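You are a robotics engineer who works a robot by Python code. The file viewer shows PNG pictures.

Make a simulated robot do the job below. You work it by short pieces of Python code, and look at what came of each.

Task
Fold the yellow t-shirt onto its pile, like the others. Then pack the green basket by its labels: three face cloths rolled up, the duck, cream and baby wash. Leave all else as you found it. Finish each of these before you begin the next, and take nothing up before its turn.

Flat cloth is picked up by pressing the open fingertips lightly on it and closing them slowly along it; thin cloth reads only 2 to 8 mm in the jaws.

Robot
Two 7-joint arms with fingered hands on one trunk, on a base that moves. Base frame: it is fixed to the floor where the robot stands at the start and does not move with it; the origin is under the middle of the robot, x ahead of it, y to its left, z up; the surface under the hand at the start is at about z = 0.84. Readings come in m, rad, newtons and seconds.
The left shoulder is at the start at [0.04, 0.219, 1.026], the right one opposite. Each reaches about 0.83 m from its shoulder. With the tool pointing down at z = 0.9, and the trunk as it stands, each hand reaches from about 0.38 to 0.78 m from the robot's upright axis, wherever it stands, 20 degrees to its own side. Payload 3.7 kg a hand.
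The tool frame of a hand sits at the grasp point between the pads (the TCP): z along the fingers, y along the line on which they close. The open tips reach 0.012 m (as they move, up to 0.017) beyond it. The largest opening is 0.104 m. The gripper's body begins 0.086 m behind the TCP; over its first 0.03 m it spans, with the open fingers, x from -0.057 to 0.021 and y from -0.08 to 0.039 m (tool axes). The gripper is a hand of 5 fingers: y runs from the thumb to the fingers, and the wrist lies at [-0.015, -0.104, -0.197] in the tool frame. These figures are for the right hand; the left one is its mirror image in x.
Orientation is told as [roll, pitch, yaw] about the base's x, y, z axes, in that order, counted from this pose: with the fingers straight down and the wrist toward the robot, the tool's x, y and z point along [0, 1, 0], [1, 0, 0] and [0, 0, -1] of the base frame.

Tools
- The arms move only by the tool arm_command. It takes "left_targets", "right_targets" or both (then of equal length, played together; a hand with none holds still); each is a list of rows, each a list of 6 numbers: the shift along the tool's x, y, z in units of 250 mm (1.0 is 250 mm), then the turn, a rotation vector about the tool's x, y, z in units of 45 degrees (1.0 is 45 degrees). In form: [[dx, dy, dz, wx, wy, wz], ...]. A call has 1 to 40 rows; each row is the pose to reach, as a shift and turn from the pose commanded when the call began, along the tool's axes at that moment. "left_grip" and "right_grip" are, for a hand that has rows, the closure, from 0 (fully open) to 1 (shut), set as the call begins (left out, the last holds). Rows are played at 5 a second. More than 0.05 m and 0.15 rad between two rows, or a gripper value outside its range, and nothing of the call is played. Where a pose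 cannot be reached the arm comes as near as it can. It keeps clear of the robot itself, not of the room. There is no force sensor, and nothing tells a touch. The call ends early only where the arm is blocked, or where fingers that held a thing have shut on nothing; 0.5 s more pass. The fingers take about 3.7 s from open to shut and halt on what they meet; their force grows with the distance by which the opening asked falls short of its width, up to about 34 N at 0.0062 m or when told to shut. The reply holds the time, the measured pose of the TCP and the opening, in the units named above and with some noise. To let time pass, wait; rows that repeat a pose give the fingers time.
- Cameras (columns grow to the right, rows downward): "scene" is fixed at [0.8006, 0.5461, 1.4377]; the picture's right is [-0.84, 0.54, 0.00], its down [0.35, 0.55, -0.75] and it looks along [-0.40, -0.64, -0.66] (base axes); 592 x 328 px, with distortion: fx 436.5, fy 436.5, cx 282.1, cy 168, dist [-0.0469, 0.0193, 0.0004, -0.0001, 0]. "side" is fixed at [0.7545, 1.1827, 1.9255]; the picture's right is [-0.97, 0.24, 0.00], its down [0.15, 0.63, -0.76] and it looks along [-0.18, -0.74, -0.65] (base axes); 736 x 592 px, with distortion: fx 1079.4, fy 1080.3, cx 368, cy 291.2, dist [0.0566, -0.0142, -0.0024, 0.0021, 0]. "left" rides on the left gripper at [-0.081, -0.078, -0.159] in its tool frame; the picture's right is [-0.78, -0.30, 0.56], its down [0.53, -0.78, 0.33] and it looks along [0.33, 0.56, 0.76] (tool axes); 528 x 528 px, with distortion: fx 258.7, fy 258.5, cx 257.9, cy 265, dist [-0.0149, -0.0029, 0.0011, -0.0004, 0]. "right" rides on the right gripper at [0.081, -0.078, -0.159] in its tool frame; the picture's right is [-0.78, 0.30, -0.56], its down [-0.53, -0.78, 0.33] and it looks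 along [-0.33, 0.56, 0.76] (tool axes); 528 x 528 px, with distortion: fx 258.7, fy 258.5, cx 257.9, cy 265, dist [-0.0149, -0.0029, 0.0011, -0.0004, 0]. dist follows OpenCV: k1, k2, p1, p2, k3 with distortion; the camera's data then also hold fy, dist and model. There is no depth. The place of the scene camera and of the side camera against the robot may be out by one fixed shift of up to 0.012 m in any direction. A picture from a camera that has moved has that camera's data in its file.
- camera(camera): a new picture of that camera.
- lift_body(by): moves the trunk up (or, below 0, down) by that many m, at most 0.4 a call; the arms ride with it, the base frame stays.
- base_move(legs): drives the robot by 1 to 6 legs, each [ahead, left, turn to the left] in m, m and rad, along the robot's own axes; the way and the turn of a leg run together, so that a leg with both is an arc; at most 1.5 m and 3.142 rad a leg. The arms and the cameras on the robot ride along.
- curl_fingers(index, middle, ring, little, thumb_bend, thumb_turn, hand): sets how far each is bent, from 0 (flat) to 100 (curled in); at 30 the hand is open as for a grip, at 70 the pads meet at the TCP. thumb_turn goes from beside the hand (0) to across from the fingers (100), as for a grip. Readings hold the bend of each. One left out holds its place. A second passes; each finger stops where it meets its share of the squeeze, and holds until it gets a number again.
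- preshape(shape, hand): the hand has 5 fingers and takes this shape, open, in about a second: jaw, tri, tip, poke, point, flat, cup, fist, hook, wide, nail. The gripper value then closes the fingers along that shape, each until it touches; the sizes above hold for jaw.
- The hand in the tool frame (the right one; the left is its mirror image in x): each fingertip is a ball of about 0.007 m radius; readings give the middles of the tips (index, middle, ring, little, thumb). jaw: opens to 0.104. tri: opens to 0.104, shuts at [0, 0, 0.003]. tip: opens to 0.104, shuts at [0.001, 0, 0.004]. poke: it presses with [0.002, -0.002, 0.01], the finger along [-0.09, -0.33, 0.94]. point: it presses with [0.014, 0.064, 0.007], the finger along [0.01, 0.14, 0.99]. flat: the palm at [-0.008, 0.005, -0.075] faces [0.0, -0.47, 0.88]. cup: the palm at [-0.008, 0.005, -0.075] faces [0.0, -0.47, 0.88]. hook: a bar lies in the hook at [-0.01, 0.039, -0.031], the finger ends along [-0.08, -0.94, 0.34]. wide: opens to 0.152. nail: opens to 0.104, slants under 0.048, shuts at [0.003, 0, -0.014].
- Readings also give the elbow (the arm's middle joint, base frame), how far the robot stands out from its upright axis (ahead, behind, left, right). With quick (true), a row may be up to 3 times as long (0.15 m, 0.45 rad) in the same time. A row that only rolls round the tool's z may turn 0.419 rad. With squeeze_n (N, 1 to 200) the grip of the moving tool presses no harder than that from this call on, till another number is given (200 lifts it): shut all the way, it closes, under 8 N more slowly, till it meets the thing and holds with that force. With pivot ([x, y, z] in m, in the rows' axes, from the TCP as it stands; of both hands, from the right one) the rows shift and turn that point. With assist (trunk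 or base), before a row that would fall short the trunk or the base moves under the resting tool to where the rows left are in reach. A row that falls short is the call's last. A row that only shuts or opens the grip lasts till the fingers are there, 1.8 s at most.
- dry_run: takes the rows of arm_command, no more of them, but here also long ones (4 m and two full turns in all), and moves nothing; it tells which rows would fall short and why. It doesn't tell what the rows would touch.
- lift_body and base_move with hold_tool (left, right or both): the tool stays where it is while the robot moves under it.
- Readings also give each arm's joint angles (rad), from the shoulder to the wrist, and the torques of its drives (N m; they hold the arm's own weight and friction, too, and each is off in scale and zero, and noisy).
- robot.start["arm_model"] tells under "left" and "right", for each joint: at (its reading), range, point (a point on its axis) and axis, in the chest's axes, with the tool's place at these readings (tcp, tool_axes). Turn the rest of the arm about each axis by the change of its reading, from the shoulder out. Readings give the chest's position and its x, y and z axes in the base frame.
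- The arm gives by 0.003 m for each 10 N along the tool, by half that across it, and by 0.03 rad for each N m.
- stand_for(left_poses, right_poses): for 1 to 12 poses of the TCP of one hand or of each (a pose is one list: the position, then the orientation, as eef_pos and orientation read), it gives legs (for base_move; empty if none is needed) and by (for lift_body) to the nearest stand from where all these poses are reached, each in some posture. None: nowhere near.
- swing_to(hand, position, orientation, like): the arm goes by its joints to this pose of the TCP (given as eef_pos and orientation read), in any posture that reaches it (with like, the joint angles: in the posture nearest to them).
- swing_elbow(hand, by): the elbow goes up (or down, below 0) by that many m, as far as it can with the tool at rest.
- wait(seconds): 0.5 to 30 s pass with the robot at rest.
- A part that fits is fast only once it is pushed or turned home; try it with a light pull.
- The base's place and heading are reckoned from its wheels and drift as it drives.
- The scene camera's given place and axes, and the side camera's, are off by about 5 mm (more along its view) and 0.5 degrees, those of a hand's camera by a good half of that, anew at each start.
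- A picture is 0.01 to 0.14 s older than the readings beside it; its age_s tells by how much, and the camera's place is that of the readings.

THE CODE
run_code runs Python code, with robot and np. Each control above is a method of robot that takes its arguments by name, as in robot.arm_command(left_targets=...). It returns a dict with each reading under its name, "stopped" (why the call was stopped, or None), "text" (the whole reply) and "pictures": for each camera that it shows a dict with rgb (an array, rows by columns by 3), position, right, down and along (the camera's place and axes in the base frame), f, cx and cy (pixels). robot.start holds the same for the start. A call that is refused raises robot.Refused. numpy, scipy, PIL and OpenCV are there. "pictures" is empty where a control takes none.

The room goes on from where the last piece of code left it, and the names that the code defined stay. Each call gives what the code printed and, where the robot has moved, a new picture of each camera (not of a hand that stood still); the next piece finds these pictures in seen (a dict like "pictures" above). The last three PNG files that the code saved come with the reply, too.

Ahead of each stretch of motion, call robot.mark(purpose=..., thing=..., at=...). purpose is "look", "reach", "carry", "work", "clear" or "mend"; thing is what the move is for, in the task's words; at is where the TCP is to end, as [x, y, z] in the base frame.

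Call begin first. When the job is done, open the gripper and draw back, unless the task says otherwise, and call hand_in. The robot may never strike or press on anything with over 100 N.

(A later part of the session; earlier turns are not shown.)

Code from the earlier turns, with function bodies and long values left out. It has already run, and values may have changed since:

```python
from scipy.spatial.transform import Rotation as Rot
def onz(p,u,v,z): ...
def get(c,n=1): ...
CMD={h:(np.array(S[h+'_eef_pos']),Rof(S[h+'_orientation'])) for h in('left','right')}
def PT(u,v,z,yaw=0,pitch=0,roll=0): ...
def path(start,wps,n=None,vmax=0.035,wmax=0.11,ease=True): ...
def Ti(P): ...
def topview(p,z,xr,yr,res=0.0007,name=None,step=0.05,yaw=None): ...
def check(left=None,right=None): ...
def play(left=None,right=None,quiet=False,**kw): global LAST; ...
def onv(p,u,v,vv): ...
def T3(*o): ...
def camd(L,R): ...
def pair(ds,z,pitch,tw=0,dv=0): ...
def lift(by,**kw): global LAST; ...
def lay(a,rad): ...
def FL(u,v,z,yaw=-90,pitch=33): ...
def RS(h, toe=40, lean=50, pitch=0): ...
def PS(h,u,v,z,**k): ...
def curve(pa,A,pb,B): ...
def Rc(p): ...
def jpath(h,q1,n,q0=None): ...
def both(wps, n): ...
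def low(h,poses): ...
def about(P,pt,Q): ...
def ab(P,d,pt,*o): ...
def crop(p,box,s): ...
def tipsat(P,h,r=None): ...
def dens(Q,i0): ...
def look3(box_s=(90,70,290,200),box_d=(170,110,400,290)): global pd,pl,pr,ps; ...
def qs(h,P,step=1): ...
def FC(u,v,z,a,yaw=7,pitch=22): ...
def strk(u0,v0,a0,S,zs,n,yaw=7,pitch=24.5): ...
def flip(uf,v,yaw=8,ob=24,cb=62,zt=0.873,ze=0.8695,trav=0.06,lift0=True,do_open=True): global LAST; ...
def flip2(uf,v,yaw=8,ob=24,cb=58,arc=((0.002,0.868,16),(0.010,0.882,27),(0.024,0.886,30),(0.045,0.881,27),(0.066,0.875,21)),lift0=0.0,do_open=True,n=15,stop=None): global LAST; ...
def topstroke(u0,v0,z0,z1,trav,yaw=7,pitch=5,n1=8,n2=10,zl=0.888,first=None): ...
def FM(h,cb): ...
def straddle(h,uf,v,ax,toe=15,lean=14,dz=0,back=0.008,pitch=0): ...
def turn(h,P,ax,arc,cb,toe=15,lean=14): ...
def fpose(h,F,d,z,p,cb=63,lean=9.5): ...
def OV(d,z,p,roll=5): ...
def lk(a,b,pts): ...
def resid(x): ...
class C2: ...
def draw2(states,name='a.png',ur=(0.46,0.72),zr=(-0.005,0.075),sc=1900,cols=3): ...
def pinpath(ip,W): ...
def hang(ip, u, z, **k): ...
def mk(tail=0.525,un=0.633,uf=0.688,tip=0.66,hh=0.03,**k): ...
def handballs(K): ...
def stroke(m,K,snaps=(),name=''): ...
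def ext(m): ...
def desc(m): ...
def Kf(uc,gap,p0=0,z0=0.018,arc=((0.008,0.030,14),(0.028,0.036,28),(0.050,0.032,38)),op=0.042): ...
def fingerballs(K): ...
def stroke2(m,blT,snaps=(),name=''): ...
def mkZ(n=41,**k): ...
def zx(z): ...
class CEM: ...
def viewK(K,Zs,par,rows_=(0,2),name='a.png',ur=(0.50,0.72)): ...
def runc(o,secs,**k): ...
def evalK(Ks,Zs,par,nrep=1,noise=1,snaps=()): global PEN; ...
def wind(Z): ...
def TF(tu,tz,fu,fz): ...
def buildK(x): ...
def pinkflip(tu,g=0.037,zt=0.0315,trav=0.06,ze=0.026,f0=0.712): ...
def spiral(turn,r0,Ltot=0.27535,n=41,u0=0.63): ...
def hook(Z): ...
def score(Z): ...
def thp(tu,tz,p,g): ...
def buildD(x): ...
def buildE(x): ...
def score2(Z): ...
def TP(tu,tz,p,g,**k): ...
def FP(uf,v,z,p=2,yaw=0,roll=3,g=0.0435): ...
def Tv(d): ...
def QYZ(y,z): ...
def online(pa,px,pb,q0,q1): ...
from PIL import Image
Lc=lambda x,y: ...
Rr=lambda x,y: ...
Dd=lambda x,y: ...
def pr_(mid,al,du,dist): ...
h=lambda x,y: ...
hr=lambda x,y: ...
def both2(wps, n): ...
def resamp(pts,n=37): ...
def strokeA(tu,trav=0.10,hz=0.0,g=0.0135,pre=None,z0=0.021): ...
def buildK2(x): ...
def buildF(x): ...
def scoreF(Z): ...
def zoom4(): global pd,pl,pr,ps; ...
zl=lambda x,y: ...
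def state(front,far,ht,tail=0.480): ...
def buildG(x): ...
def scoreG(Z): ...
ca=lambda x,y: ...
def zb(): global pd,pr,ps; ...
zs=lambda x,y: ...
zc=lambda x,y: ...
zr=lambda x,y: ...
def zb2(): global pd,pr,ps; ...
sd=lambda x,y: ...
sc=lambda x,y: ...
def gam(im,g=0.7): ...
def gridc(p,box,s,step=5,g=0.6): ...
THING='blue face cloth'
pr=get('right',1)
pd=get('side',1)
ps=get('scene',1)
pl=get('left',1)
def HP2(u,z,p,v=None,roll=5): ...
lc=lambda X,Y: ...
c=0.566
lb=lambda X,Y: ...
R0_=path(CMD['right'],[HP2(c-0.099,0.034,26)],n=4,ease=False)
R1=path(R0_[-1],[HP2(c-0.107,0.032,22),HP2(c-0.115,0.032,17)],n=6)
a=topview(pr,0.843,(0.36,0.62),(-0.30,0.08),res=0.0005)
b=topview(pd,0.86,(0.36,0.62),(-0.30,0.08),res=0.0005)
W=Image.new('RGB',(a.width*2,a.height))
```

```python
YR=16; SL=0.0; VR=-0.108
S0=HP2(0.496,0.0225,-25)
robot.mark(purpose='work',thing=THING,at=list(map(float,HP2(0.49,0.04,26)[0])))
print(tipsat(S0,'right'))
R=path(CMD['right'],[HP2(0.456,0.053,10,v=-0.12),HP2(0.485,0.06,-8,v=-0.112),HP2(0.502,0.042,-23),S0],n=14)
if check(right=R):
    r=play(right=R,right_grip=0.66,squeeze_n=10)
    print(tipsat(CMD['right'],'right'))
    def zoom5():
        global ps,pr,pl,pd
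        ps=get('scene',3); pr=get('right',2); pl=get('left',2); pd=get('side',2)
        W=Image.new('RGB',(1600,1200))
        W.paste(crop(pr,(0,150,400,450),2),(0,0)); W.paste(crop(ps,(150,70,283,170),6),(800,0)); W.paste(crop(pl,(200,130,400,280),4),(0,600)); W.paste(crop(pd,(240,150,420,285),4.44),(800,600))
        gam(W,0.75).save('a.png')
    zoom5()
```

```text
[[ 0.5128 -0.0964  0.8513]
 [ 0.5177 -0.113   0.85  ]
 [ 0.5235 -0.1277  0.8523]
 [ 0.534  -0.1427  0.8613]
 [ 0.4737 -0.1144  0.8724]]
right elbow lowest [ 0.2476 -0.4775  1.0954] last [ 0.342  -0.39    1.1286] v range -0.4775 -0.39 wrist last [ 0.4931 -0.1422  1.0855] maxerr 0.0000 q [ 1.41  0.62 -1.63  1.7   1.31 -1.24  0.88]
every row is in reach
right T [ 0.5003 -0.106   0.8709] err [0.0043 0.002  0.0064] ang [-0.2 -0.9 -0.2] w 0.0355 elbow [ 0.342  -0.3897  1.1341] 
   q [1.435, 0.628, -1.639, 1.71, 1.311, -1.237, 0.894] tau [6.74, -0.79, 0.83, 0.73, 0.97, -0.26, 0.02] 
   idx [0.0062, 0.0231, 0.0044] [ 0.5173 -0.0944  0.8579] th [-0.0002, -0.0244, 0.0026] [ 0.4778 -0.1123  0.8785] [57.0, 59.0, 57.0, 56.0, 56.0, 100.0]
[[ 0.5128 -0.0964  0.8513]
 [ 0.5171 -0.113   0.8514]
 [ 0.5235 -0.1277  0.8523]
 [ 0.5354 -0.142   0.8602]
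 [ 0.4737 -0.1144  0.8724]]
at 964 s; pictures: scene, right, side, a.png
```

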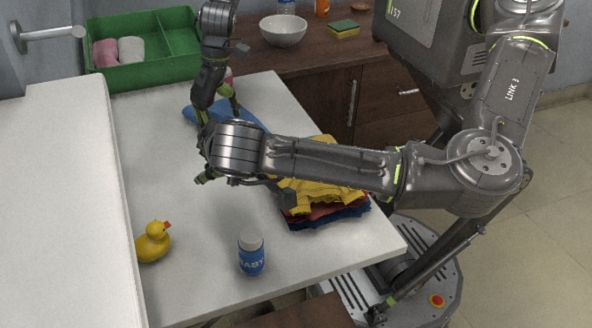

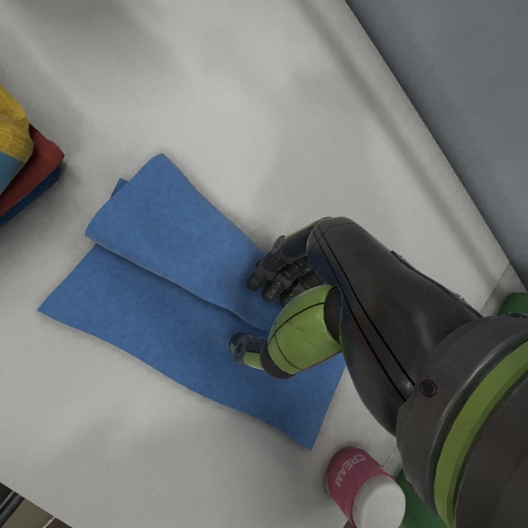

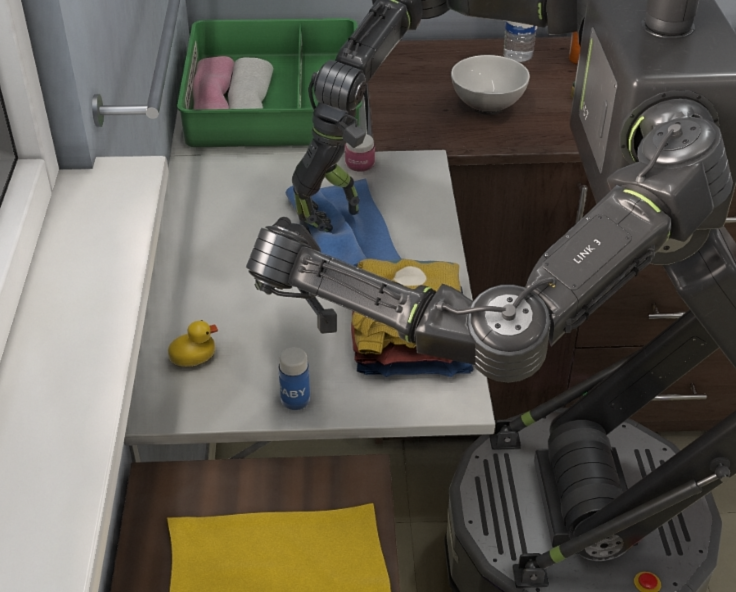

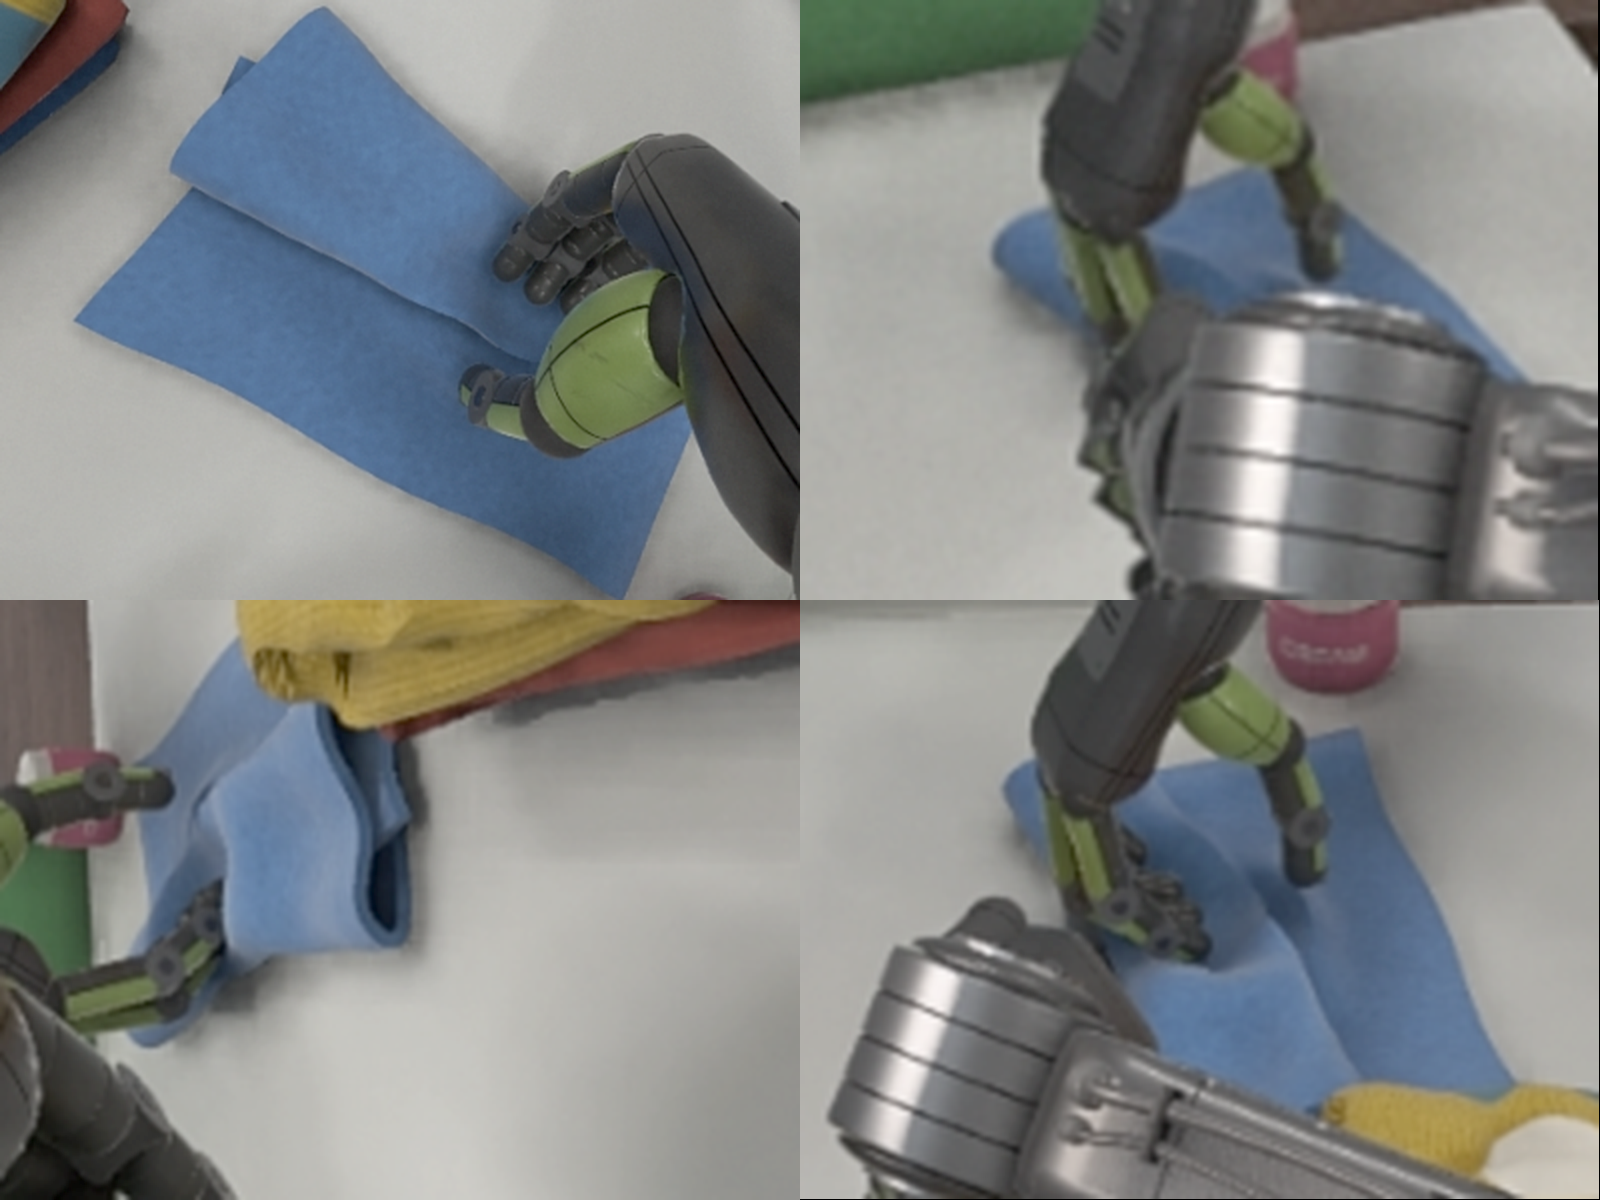

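```python
a=topview(pr,0.850,(0.36,0.62),(-0.30,0.08),res=0.0005); b=topview(pd,0.855,(0.36,0.62),(-0.30,0.08),res=0.0005)
W=Image.new('RGB',(a.width*2,a.height)); W.paste(a,(0,0)); W.paste(b,(a.width,0)); gam(W).save('t.png')
W=Image.new('RGB',(1600,900))
W.paste(gridc(pl,(220,135,320,250),7.8,step=10),(0,0)); W.paste(gridc(pd,(275,170,385,270),7,step=10),(800,0)); W.save('b.png')
for n_,px in dict(fold=(298,216),top=(290,190),edge=(301,186),front=(282,158)).items(): print(n_,onv(pl,*px,0.022))
```

```text
fold [0.534  0.022  0.8511]
top [0.5048 0.022  0.8617]
edge [0.5003 0.022  0.8476]
front [0.4711 0.022  0.8717]
at 964 s; pictures: t.png, b.png
```

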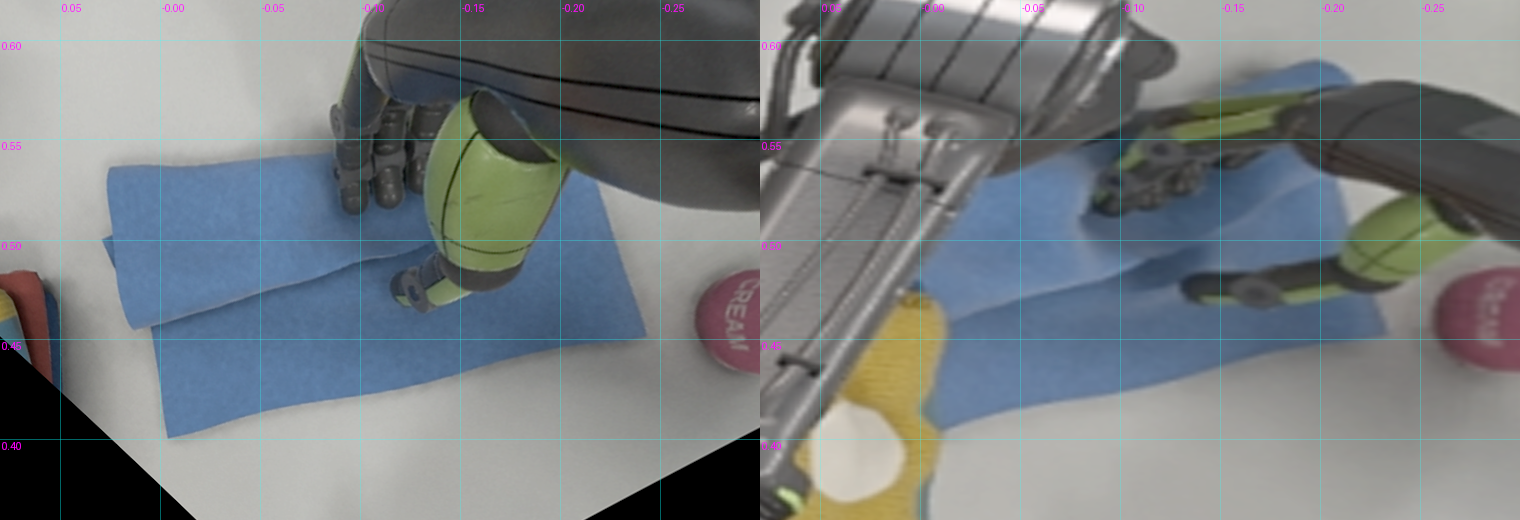

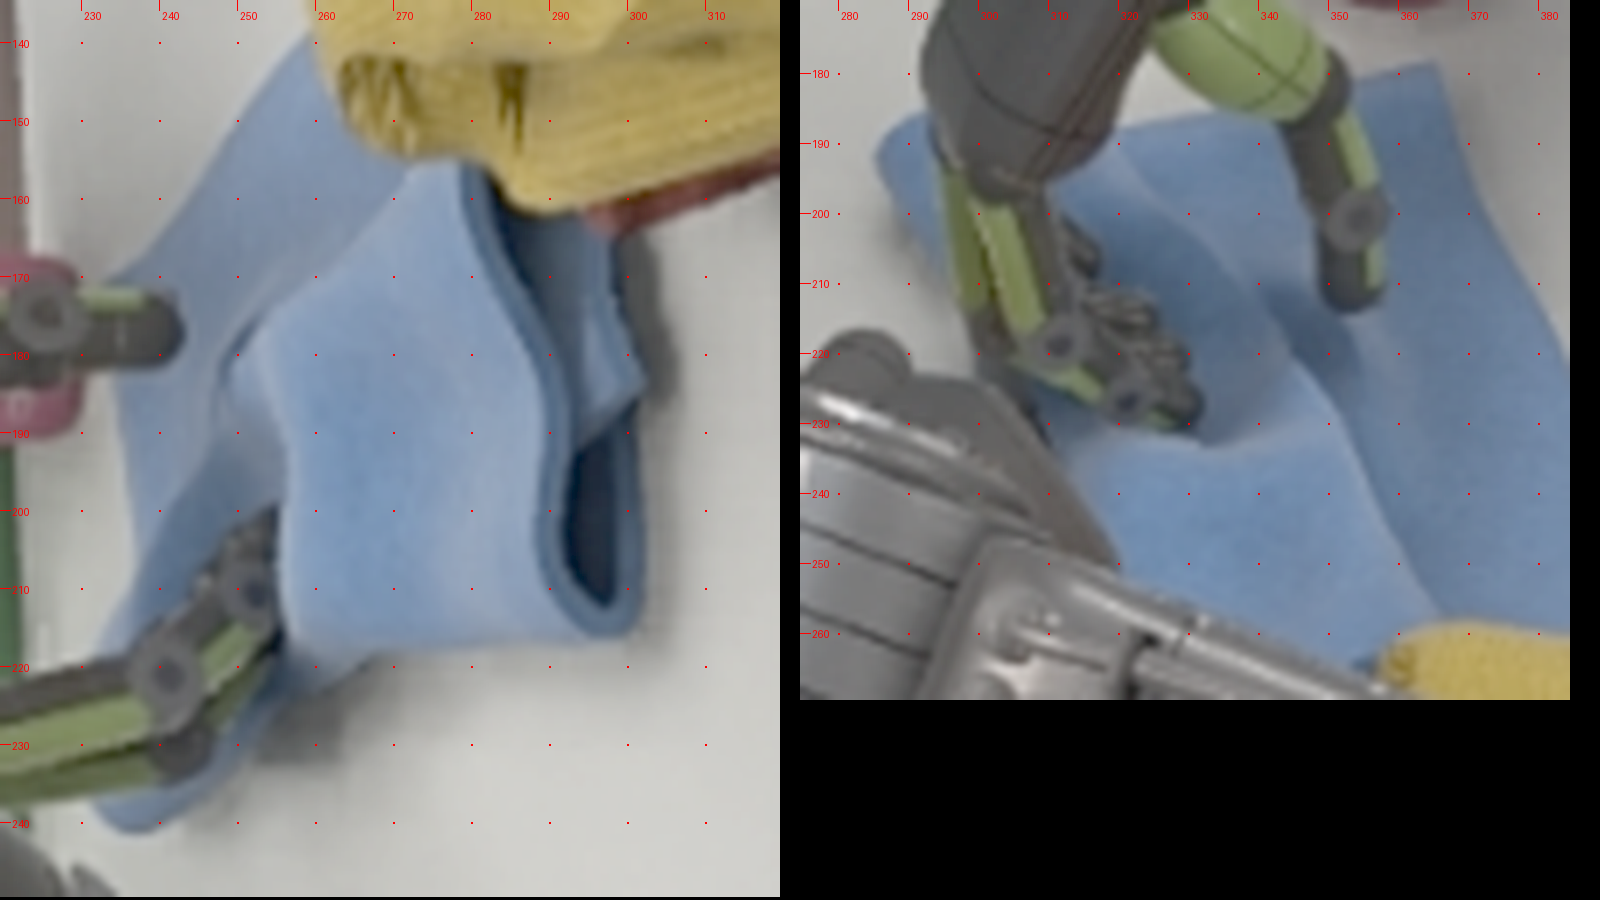

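```python
zz=0.842+0.0265
P1=PT(0.498,-0.108,zz,16,-25,5); P2=PT(0.593,-0.130,zz,5,-25,5)
robot.mark(purpose='mend',thing=THING,at=list(map(float,P2[0])))
R=[P1]+path(P1,[P2],n=11)
if check(right=R):
    r=play(right=R,squeeze_n=10)
    zoom4()
    a=topview(pr,0.850,(0.46,0.72),(-0.30,0.08),res=0.0005); b=topview(pd,0.855,(0.46,0.72),(-0.30,0.08),res=0.0005)
    W=Image.new('RGB',(a.width*2,a.height)); W.paste(a,(0,0)); W.paste(b,(a.width,0)); gam(W).save('t.png')
```

```text
right elbow lowest [ 0.3627 -0.3518  1.1304] last [ 0.3627 -0.3518  1.1304] v range -0.3893 -0.3518 wrist last [ 0.5836 -0.163   1.0895] maxerr 0.0001 q [ 1.43  0.49 -1.61  1.26  1.4  -1.23  0.75]
every row is in reach
right T [ 0.5929 -0.1269  0.8732] err [-0.0001  0.0031  0.0047] ang [-0.2 -0.5  0.2] w 0.0363 elbow [ 0.3612 -0.3524  1.1341] 
   q [1.436, 0.496, -1.602, 1.274, 1.393, -1.232, 0.763] tau [12.45, 1.57, 2.59, -0.7, -0.79, 0.39, 0.08] 
   idx [0.006, 0.0256, 0.0032] [ 0.6145 -0.1187  0.8601] th [-0.0002, -0.0244, 0.0026] [ 0.5697 -0.129   0.881 ] [56.0, 57.0, 56.0, 56.0, 56.0, 100.0]
at 967 s; pictures: scene, right, side, a.png, t.png
```

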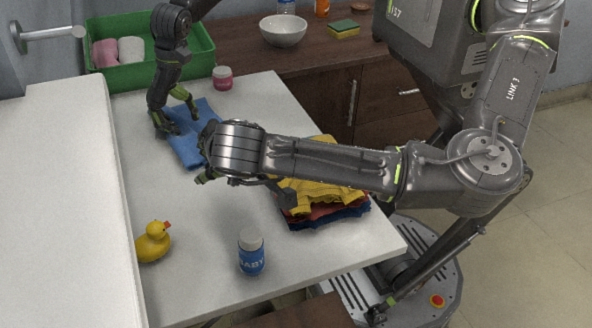

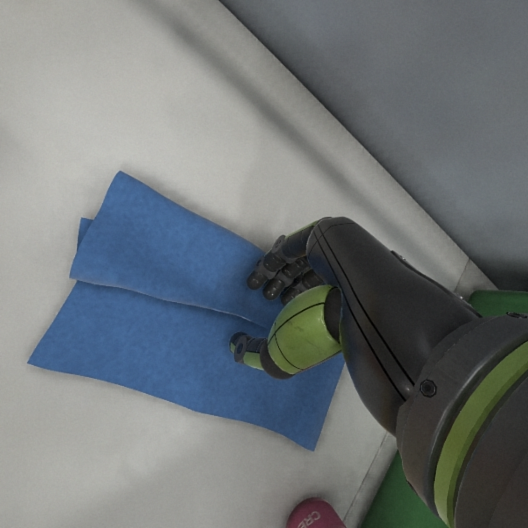

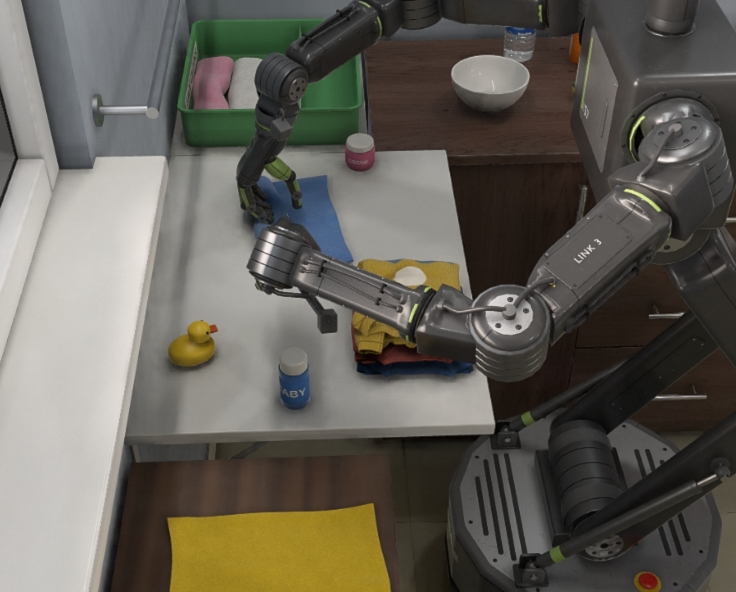

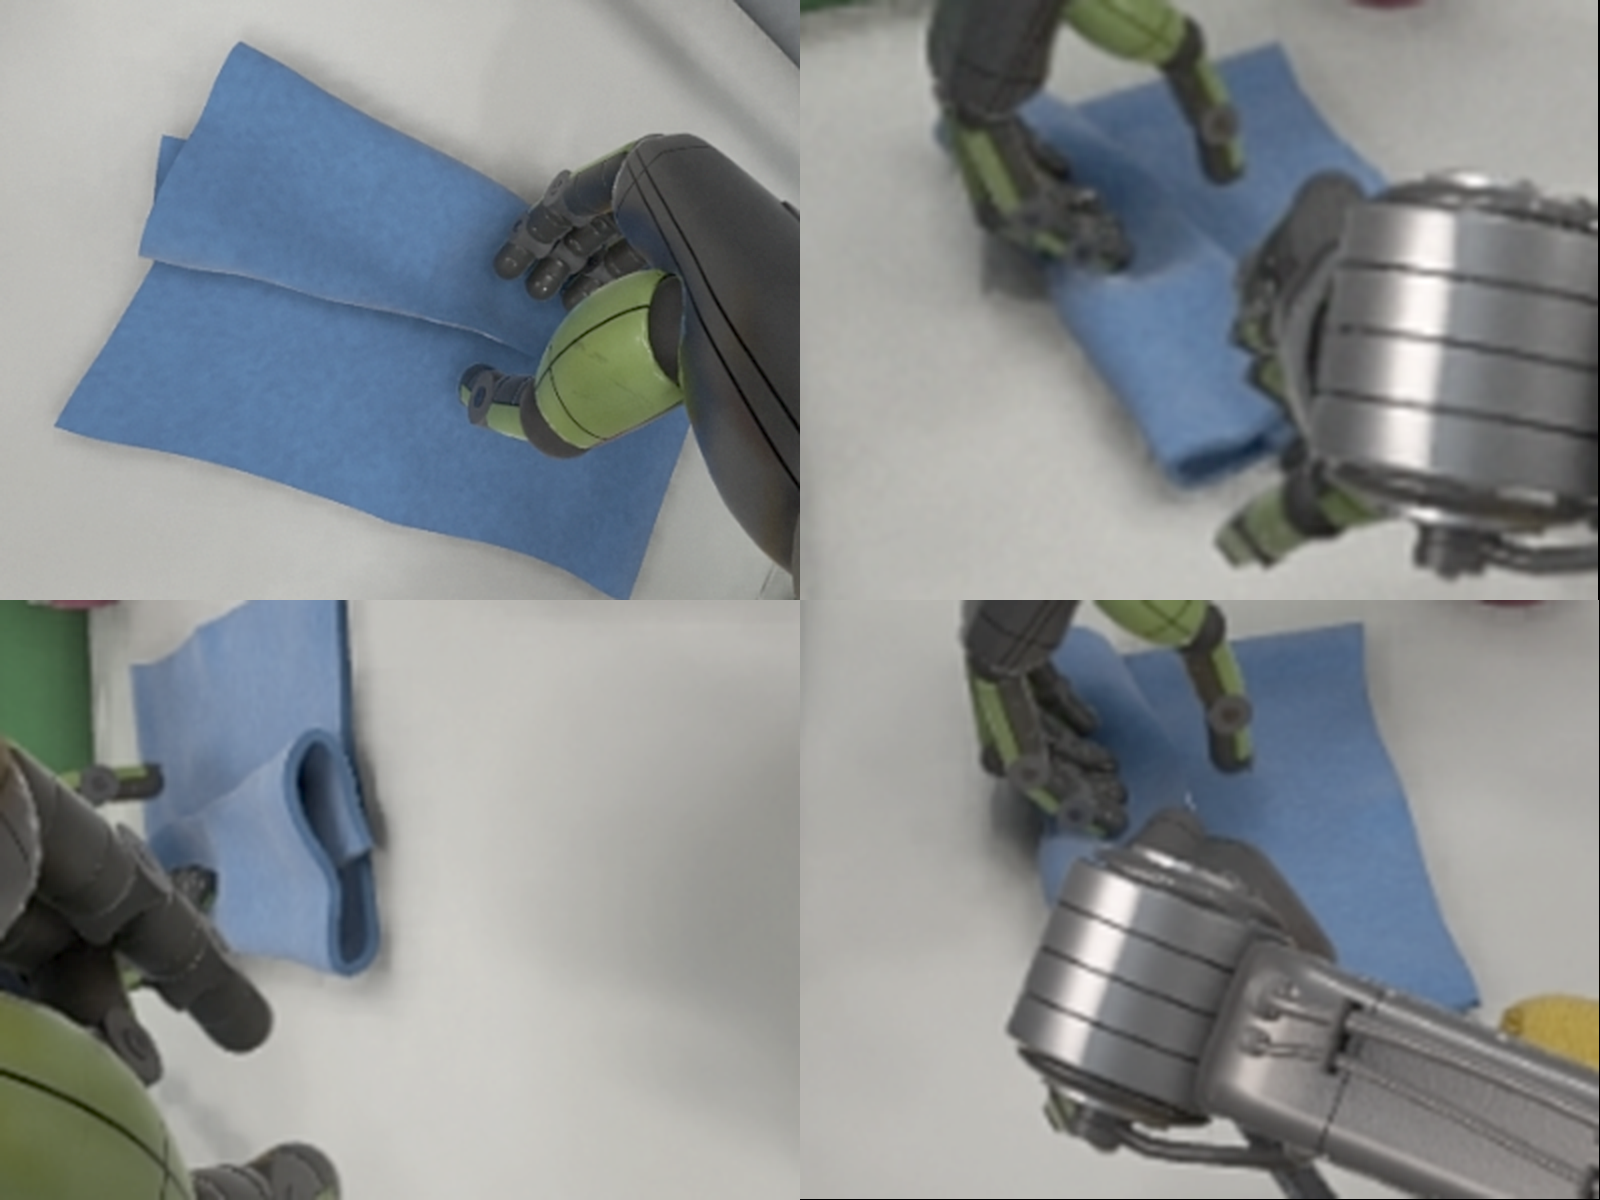

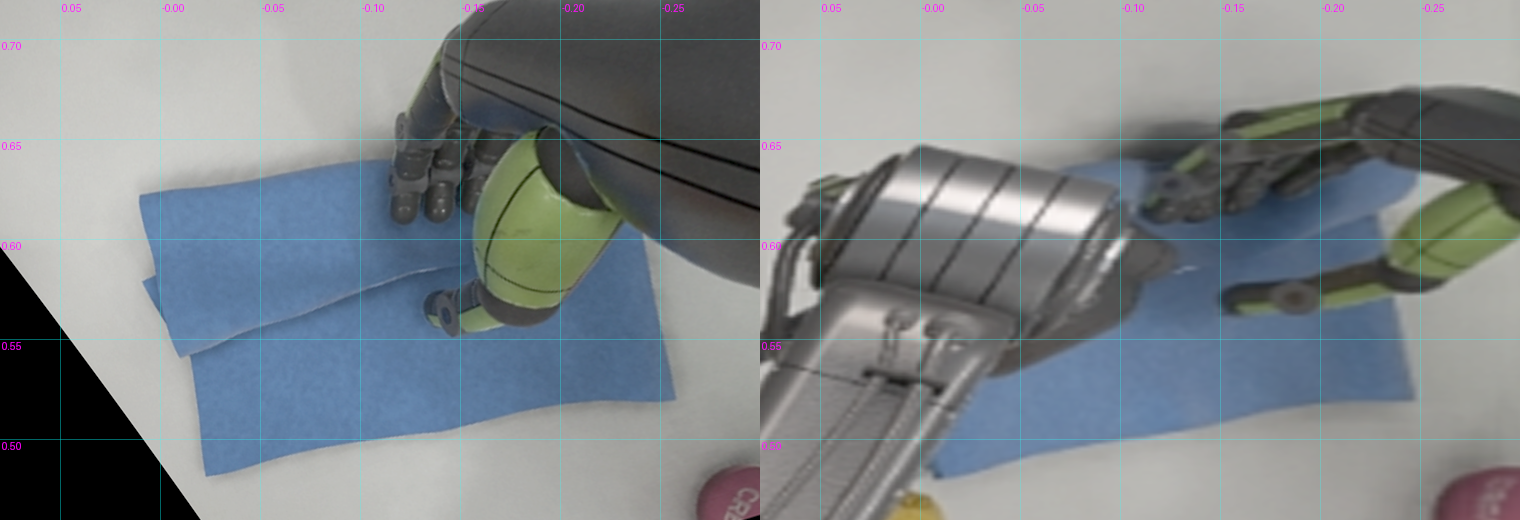

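```python
CY=np.radians(9)
def LP2(du,z,p): return PT(uL+du*np.cos(CY),vL+du*np.sin(CY),0.842+z,19,p,-16)
def RP2(du,z,p): return PT(uR+du*np.cos(CY),vR+du*np.sin(CY),0.842+z,1,p,12)
uL,vL=0.613,-0.020; uR,vR=0.641,-0.184
LAST=robot.preshape(shape='jaw',hand='left')
n=24
R=path(CMD['right'],[PT(0.596,-0.135,0.897,5,-22,6),RP2(0,0.052,-15)],n=10); R+=[R[-1]]*(n-10)
L=path(CMD['left'],[PT(0.605,0.07,0.945,-60,0,12),LP2(0,0.05,-3)],n=n)
print(camd(L,R).min(),max(Rot.from_matrix(a[1].T@b[1]).magnitude() for a,b in zip(L,L[1:])))
FL=[(-0.003,0.035,-12),(-0.018,0.062,-4),(-0.04,0.076,5),(-0.07,0.069,15),(-0.095,0.048,22),(-0.108,0.028,26)]
FR=[(-0.003,0.033,-16),(-0.016,0.052,-6),(-0.036,0.061,5),(-0.06,0.055,16),(-0.08,0.042,24),(-0.092,0.028,28)]
Lf=[LP2(0,0.016,-3),LP2(0,0.0165,-16)]+[LP2(*w) for w in FL]; Rf=[RP2(0,0.02,-17),RP2(0,0.018,-26)]+[RP2(*w) for w in FR]
print(camd(Lf,Rf))
ok=check(L+Lf,R+Rf)
P=Lf[-1]; print([Ti(P[0]+P[1]@q).round(3) for q in [[0.058,0.03,-0.05],[0.058,-0.03,-0.12],[0.03,-0.09,-0.13],[0.015,-0.104,-0.197],[-0.081,-0.078,-0.159]]])
if ok and camd(L,R).min()>=0.09:
    robot.mark(purpose='reach',thing=THING,at=list(map(float,Lf[0][0])))
    r=play(L,R,left_grip=0.65,right_grip=0.66,squeeze_n=10)
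    look3((110,60,310,190),(190,110,420,290))
    a=topview(pr,0.856,(0.46,0.72),(-0.30,0.08),res=0.0005); b=topview(pl,0.854,(0.46,0.72),(-0.30,0.08),res=0.0005)
    W=Image.new('RGB',(a.width*2,a.height)); W.paste(b,(0,0)); W.paste(a,(a.width,0)); gam(W).save('t.png')
```

```text
0.08 0.13834816013579943
[0.09 0.09 0.08 0.07 0.06 0.05 0.05 0.04]
left elbow lowest [0.3596 0.2577 1.0384] last [0.3596 0.2577 1.0384] v range 0.2577 0.4173 wrist last [ 0.3183 -0.0289  0.9909] maxerr 0.0000 q [ 1.14  0.18 -1.79  1.88 -0.01 -1.77  2.09]
right elbow lowest [ 0.2135 -0.4898  1.0756] last [ 0.2135 -0.4898  1.0756] v range -0.4898 -0.3479 wrist last [ 0.3697 -0.2572  0.9885] maxerr 0.0000 q [ 0.94  1.08 -1.49  2.06 -0.17 -0.8   1.75]
every row is in reach
[array([0.496, 0.033, 0.912]), array([0.411, 0.024, 0.946]), array([ 0.36 , -0.019,  0.935]), array([ 0.319, -0.029,  0.991]), array([ 0.378, -0.117,  0.993])]
at 968 s; pictures: scene, left, side
```

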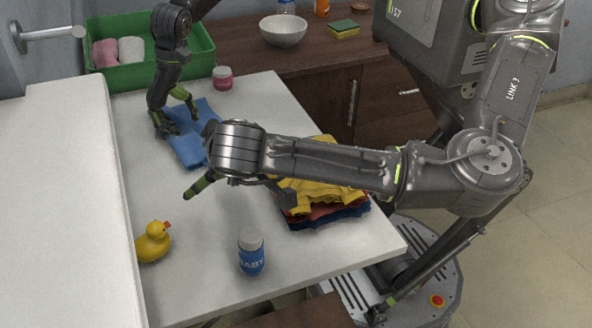

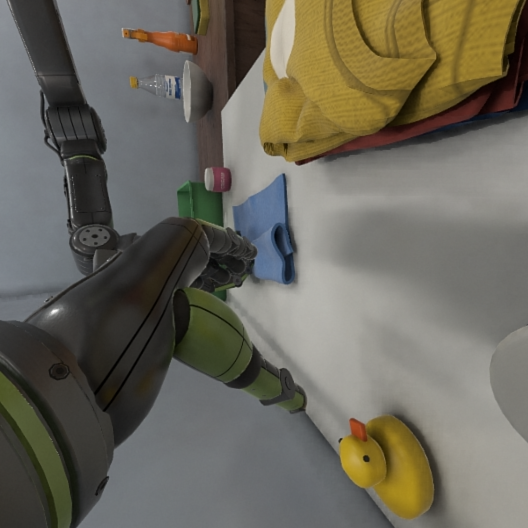

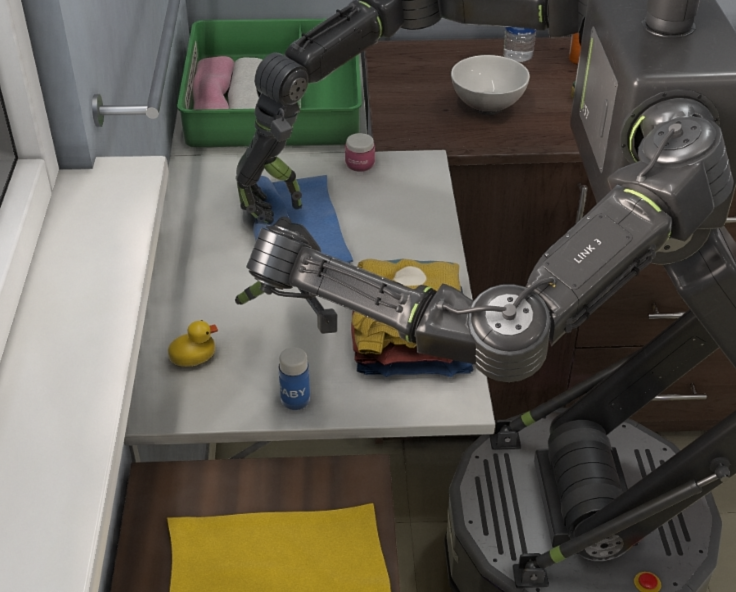

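```python
def LP2(du,z,p): return PT(uL+du*np.cos(CY),vL+du*np.sin(CY),0.842+z,0,p,-17)
def RP2(du,z,p): return PT(uR+du*np.cos(CY),vR+du*np.sin(CY),0.842+z,15,p,13)
uL,vL=0.612,-0.024; uR,vR=0.639,-0.180
n=22
R=path(CMD['right'],[PT(0.596,-0.135,0.897,6,-22,6),RP2(0,0.052,-15)],n=10); R+=[R[-1]]*(n-10)
L=path(CMD['left'],[PT(0.605,0.07,0.945,-65,0,12),LP2(0,0.05,-3)],n=n)
print(camd(L,R).min(),max(Rot.from_matrix(a[1].T@b[1]).magnitude() for a,b in zip(L,L[1:])))
Lf=[LP2(0,0.016,-3),LP2(0,0.0165,-16)]+[LP2(*w) for w in FL]; Rf=[RP2(0,0.02,-17),RP2(0,0.018,-26)]+[RP2(*w) for w in FR]
print(camd(Lf,Rf))
ok=check(L+Lf,R+Rf)
P=Lf[-1]; print([Ti(P[0]+P[1]@q).round(3) for q in [[0.058,0.03,-0.05],[0.058,-0.03,-0.12],[0.03,-0.09,-0.13],[0.015,-0.104,-0.197],[-0.081,-0.078,-0.159]]])
P=Rf[-1]; print([Ti(P[0]+P[1]@q).round(3) for q in [[-0.058,0.03,-0.05],[-0.058,-0.03,-0.12],[-0.03,-0.09,-0.13],[-0.015,-0.104,-0.197],[0.081,-0.078,-0.159]]])
if ok and camd(L,R).min()>=0.09 and camd(Lf,Rf).min()>=0.09:
    robot.mark(purpose='reach',thing=THING,at=list(map(float,Lf[0][0])))
    r=play(L,R,left_grip=0.65,right_grip=0.66,squeeze_n=10)
    look3((110,60,310,190),(190,110,420,290))
    a=topview(pr,0.856,(0.46,0.72),(-0.30,0.08),res=0.0005); b=topview(pl,0.854,(0.46,0.72),(-0.30,0.08),res=0.0005)
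    W=Image.new('RGB',(a.width*2,a.height)); W.paste(b,(0,0)); W.paste(a,(a.width,0)); gam(W).save('t.png')
```

```text
0.11 0.1346852290519444
[0.11 0.09 0.1  0.1  0.11 0.12 0.12 0.12]
left elbow lowest [0.3372 0.322  1.0276] last [0.3372 0.322  1.0276] v range 0.2725 0.4156 wrist last [0.3307 0.0311 0.9898] maxerr 0.0000 q [ 1.07  0.39 -1.7   1.99 -0.13 -1.37  1.87]
right elbow lowest [ 0.1854 -0.4968  1.0607] last [ 0.1854 -0.4968  1.0607] v range -0.4968 -0.332 wrist last [ 0.3886 -0.2981  0.9876] maxerr 0.0000 q [ 0.72  1.12 -1.19  1.97  0.07 -0.41  1.36]
every row is in reach
[array([0.519, 0.029, 0.911]), array([0.436, 0.05 , 0.945]), array([0.374, 0.026, 0.934]), array([0.331, 0.031, 0.99 ]), array([ 0.358, -0.072,  0.994])]
[array([ 0.575, -0.257,  0.916]), array([ 0.497, -0.294,  0.948]), array([ 0.432, -0.286,  0.934]), array([ 0.389, -0.298,  0.988]), array([ 0.392, -0.192,  0.986])]
left T [ 0.6122 -0.0223  0.8918] err [ 0.0002  0.0017 -0.0002] ang [0.  0.3 0.2] w 0.0377 elbow [0.368  0.3046 1.086 ] 
   q [1.272, 0.333, -1.429, 1.468, 0.826, -1.107, 1.33] tau [10.21, 0.14, 8.03, 2.38, -0.55, 0.52, -0.34] 
   idx [-0.0058, 0.0245, 0.0032] [ 0.6366 -0.0287  0.889 ] th [-0.0001, -0.0263, 0.0033] [ 0.5858 -0.0234  0.8902] [56.0, 56.0, 56.0, 56.0, 55.0, 100.0]
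right T [ 0.6392 -0.1789  0.8943] err [0.0002 0.0011 0.0003] ang [-0.1  0.1 -0. ] w 0.0355 elbow [ 0.3424 -0.3857  1.1271] 
   q [1.391, 0.614, -1.47, 1.175, 1.503, -1.082, 0.379] tau [16.78, 0.96, 5.52, 0.61, 0.06, 0.57, 0.08] 
   idx [0.0052, 0.0254, 0.0046] [ 0.6605 -0.1669  0.8845] th [-0.0002, -0.0244, 0.0026] [ 0.6157 -0.1848  0.8982] [56.0, 56.0, 56.0, 56.0, 56.0, 100.0]
at 974 s; pictures: scene, right, left, side, h.png, s.png, t.png
```

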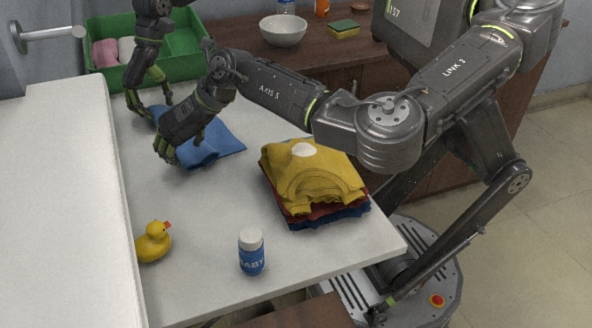

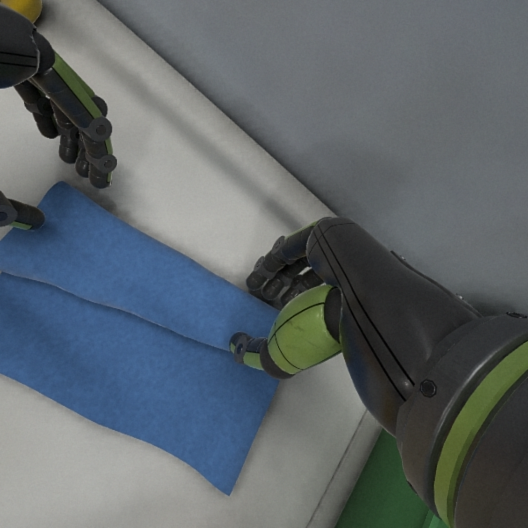

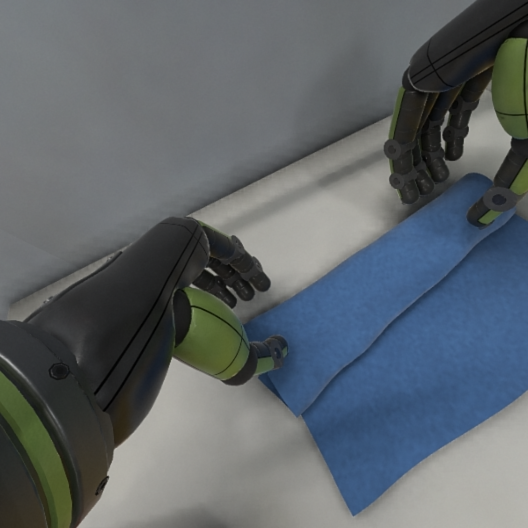

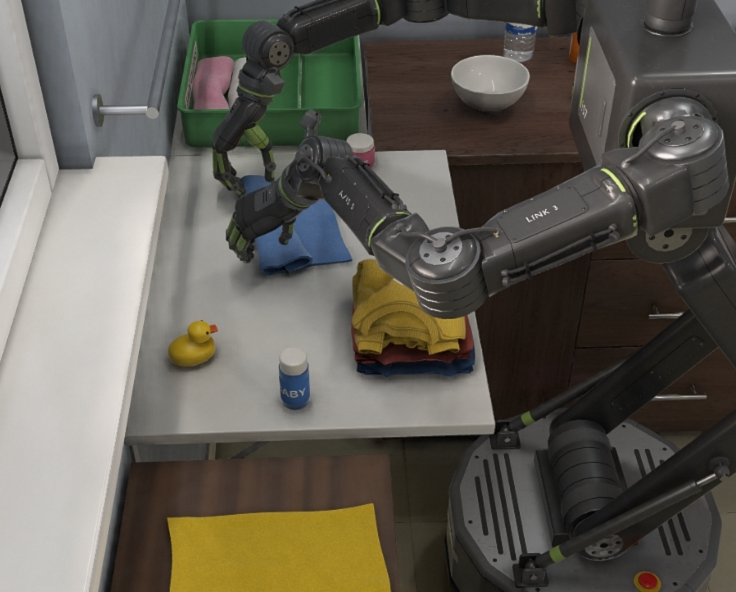

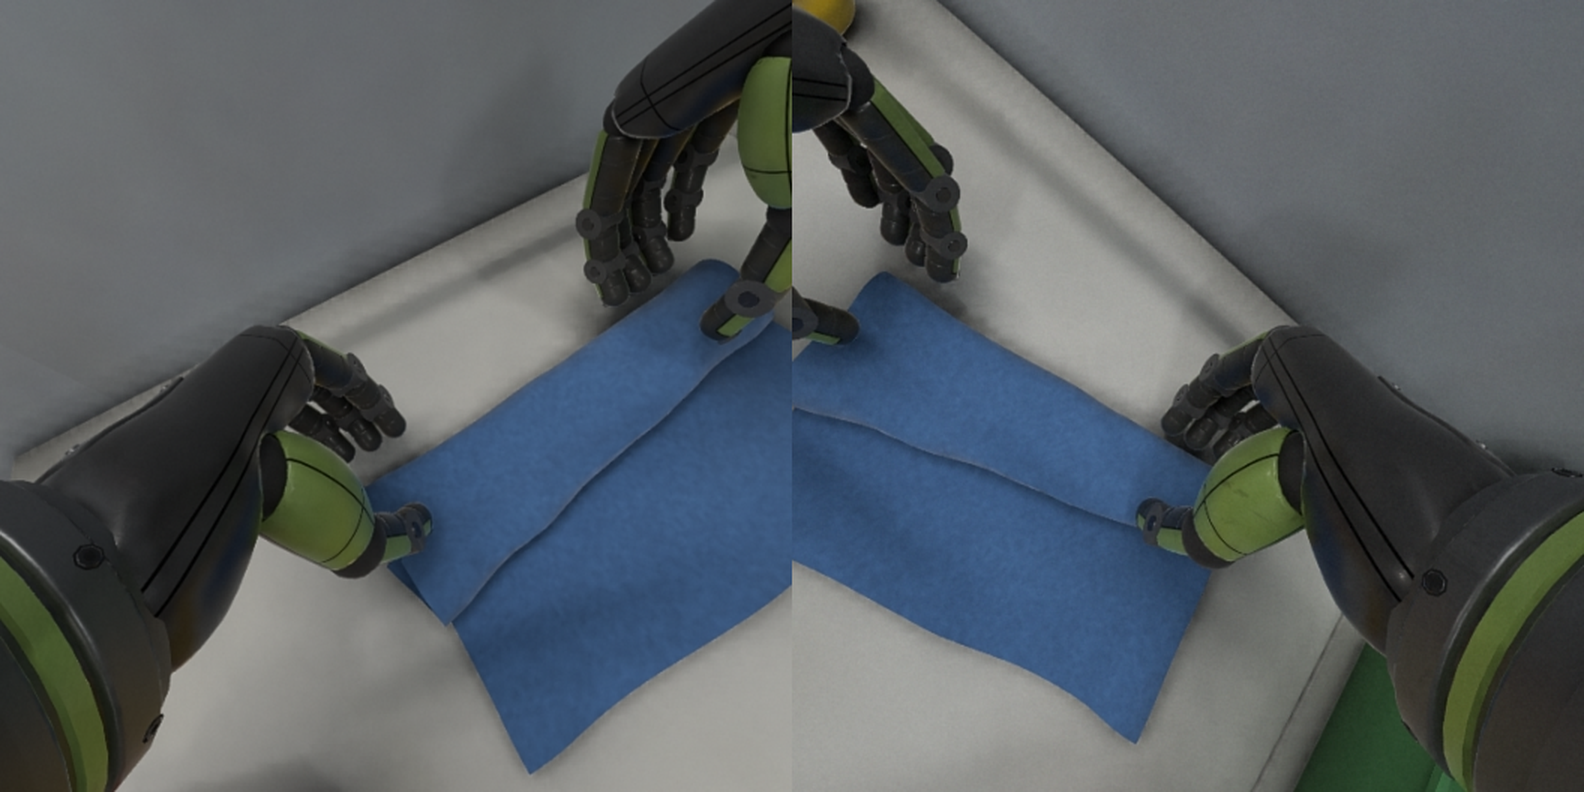

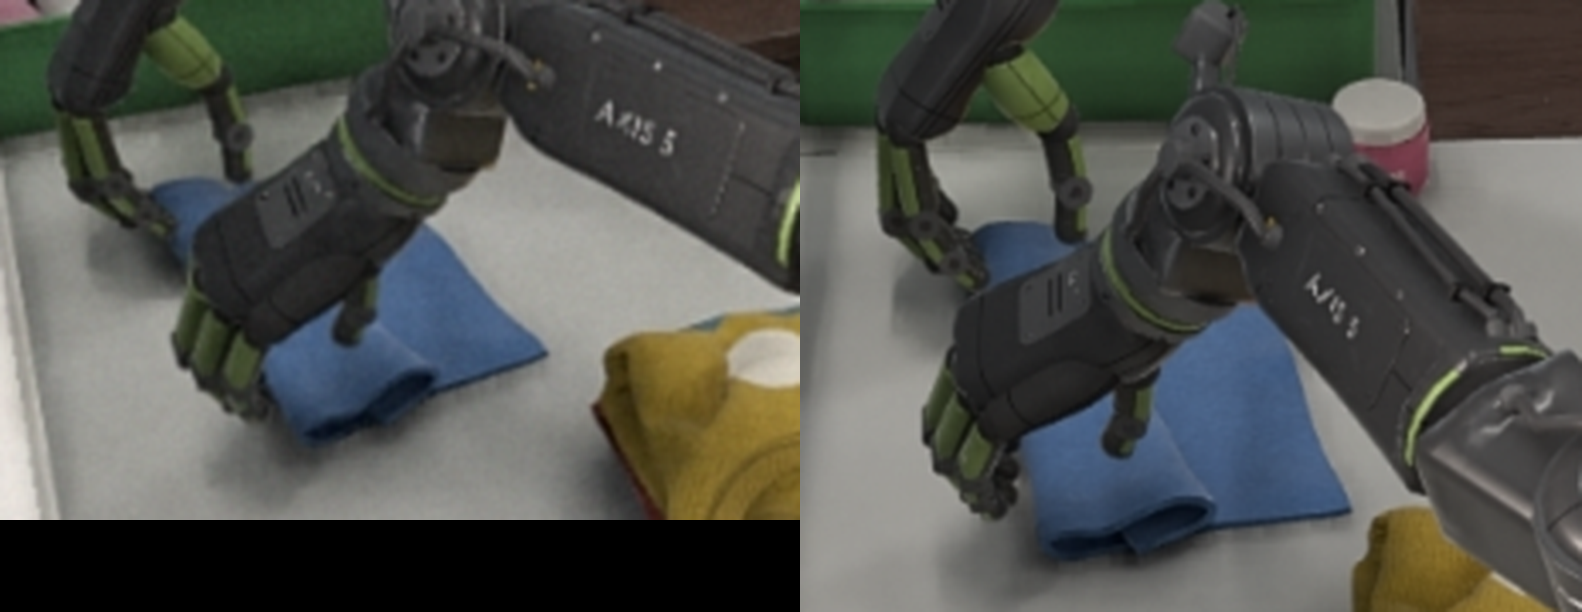

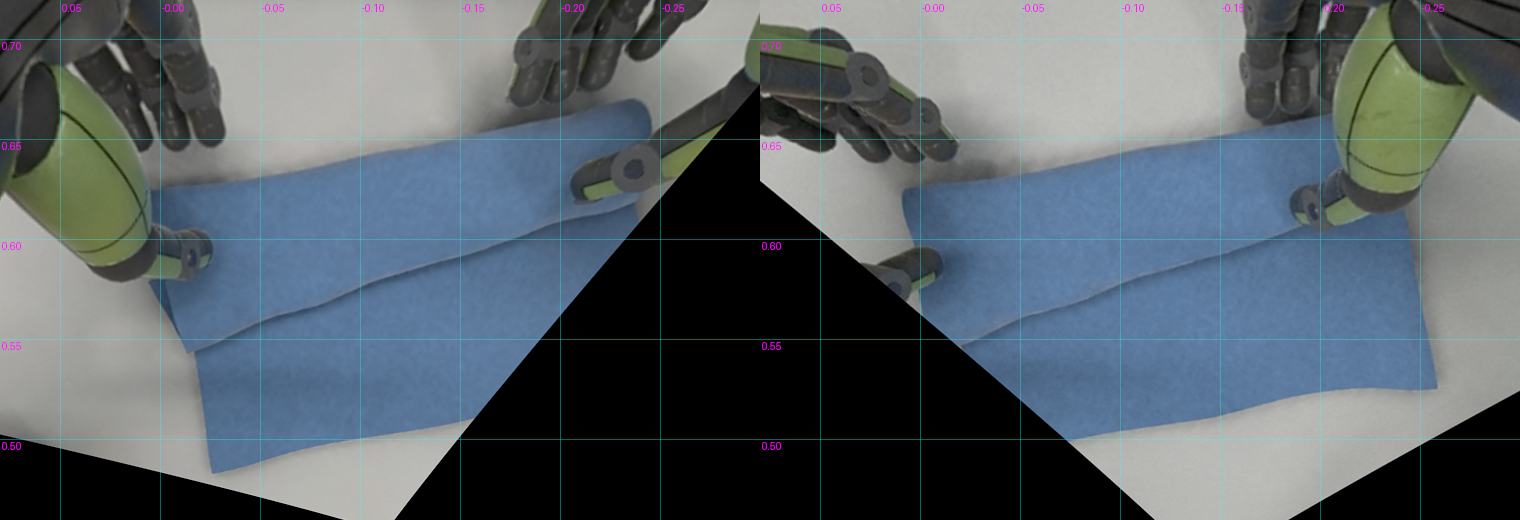

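```python
uL,vL=0.614,-0.031; uR,vR=0.643,-0.180
L=path(CMD['left'],[LP2(0,0.016,-3)],n=6); R=path(CMD['right'],[RP2(0.001,0.04,-16),RP2(0,0.020,-17)],n=6)
r=play(L,R,squeeze_n=10)
print(tipsat(CMD['left'],'left')); print(tipsat(CMD['right'],'right'))
def zoom6():
    global ps,pr,pl,pd
    ps=get('scene',3); pr=get('right',2); pl=get('left',2); pd=get('side',2)
    W=Image.new('RGB',(1600,1300))
    W.paste(crop(pl,(180,140,528,480),2.25),(0,0)); W.paste(crop(pr,(0,140,348,480),2.25),(800,0)); W.paste(crop(ps,(130,90,263,180),6),(0,770)); W.paste(crop(pd,(210,165,390,285),4.44),(800,770))
    gam(W,0.75).save('a.png')
zoom6()
```

```text
left T [ 0.6136 -0.0291  0.8598] err [-0.0004  0.0019  0.0018] ang [-0.1  0.3  0.1] w 0.037 elbow [0.365  0.2936 1.0689] 
   q [1.218, 0.3, -1.443, 1.407, 0.773, -1.052, 1.332] tau [8.96, -1.61, 6.16, 1.99, -0.12, 0.33, -0.38] 
   idx [-0.0058, 0.0245, 0.0032] [ 0.638  -0.0356  0.857 ] th [-0.0001, -0.0263, 0.0033] [ 0.5871 -0.0302  0.8582] [56.0, 56.0, 56.0, 56.0, 56.0, 100.0]
right T [ 0.6436 -0.178   0.8641] err [0.0006 0.002  0.0021] ang [ 0.  -0.1  0.1] w 0.0355 elbow [ 0.3485 -0.3701  1.1119] 
   q [1.344, 0.559, -1.466, 1.063, 1.513, -1.068, 0.316] tau [14.65, 0.89, 3.77, 0.43, 0.09, 0.26, 0.05] 
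   idx [0.0052, 0.0254, 0.0046] [ 0.6646 -0.1661  0.8535] th [-0.0002, -0.0244, 0.0026] [ 0.6202 -0.1839  0.8687] [56.0, 56.0, 57.0, 56.0, 56.0, 100.0]
[[ 0.6384 -0.0375  0.8554]
 [ 0.6387 -0.0215  0.8495]
 [ 0.6403 -0.0052  0.8488]
 [ 0.6422  0.0129  0.8553]
 [ 0.5876 -0.0321  0.8563]]
[[ 0.6639 -0.1681  0.8514]
 [ 0.6665 -0.1835  0.8495]
 [ 0.6726 -0.2012  0.8495]
 [ 0.6805 -0.2158  0.8558]
 [ 0.6196 -0.1859  0.8667]]
at 976 s; pictures: scene, right, left, side, a.png
```

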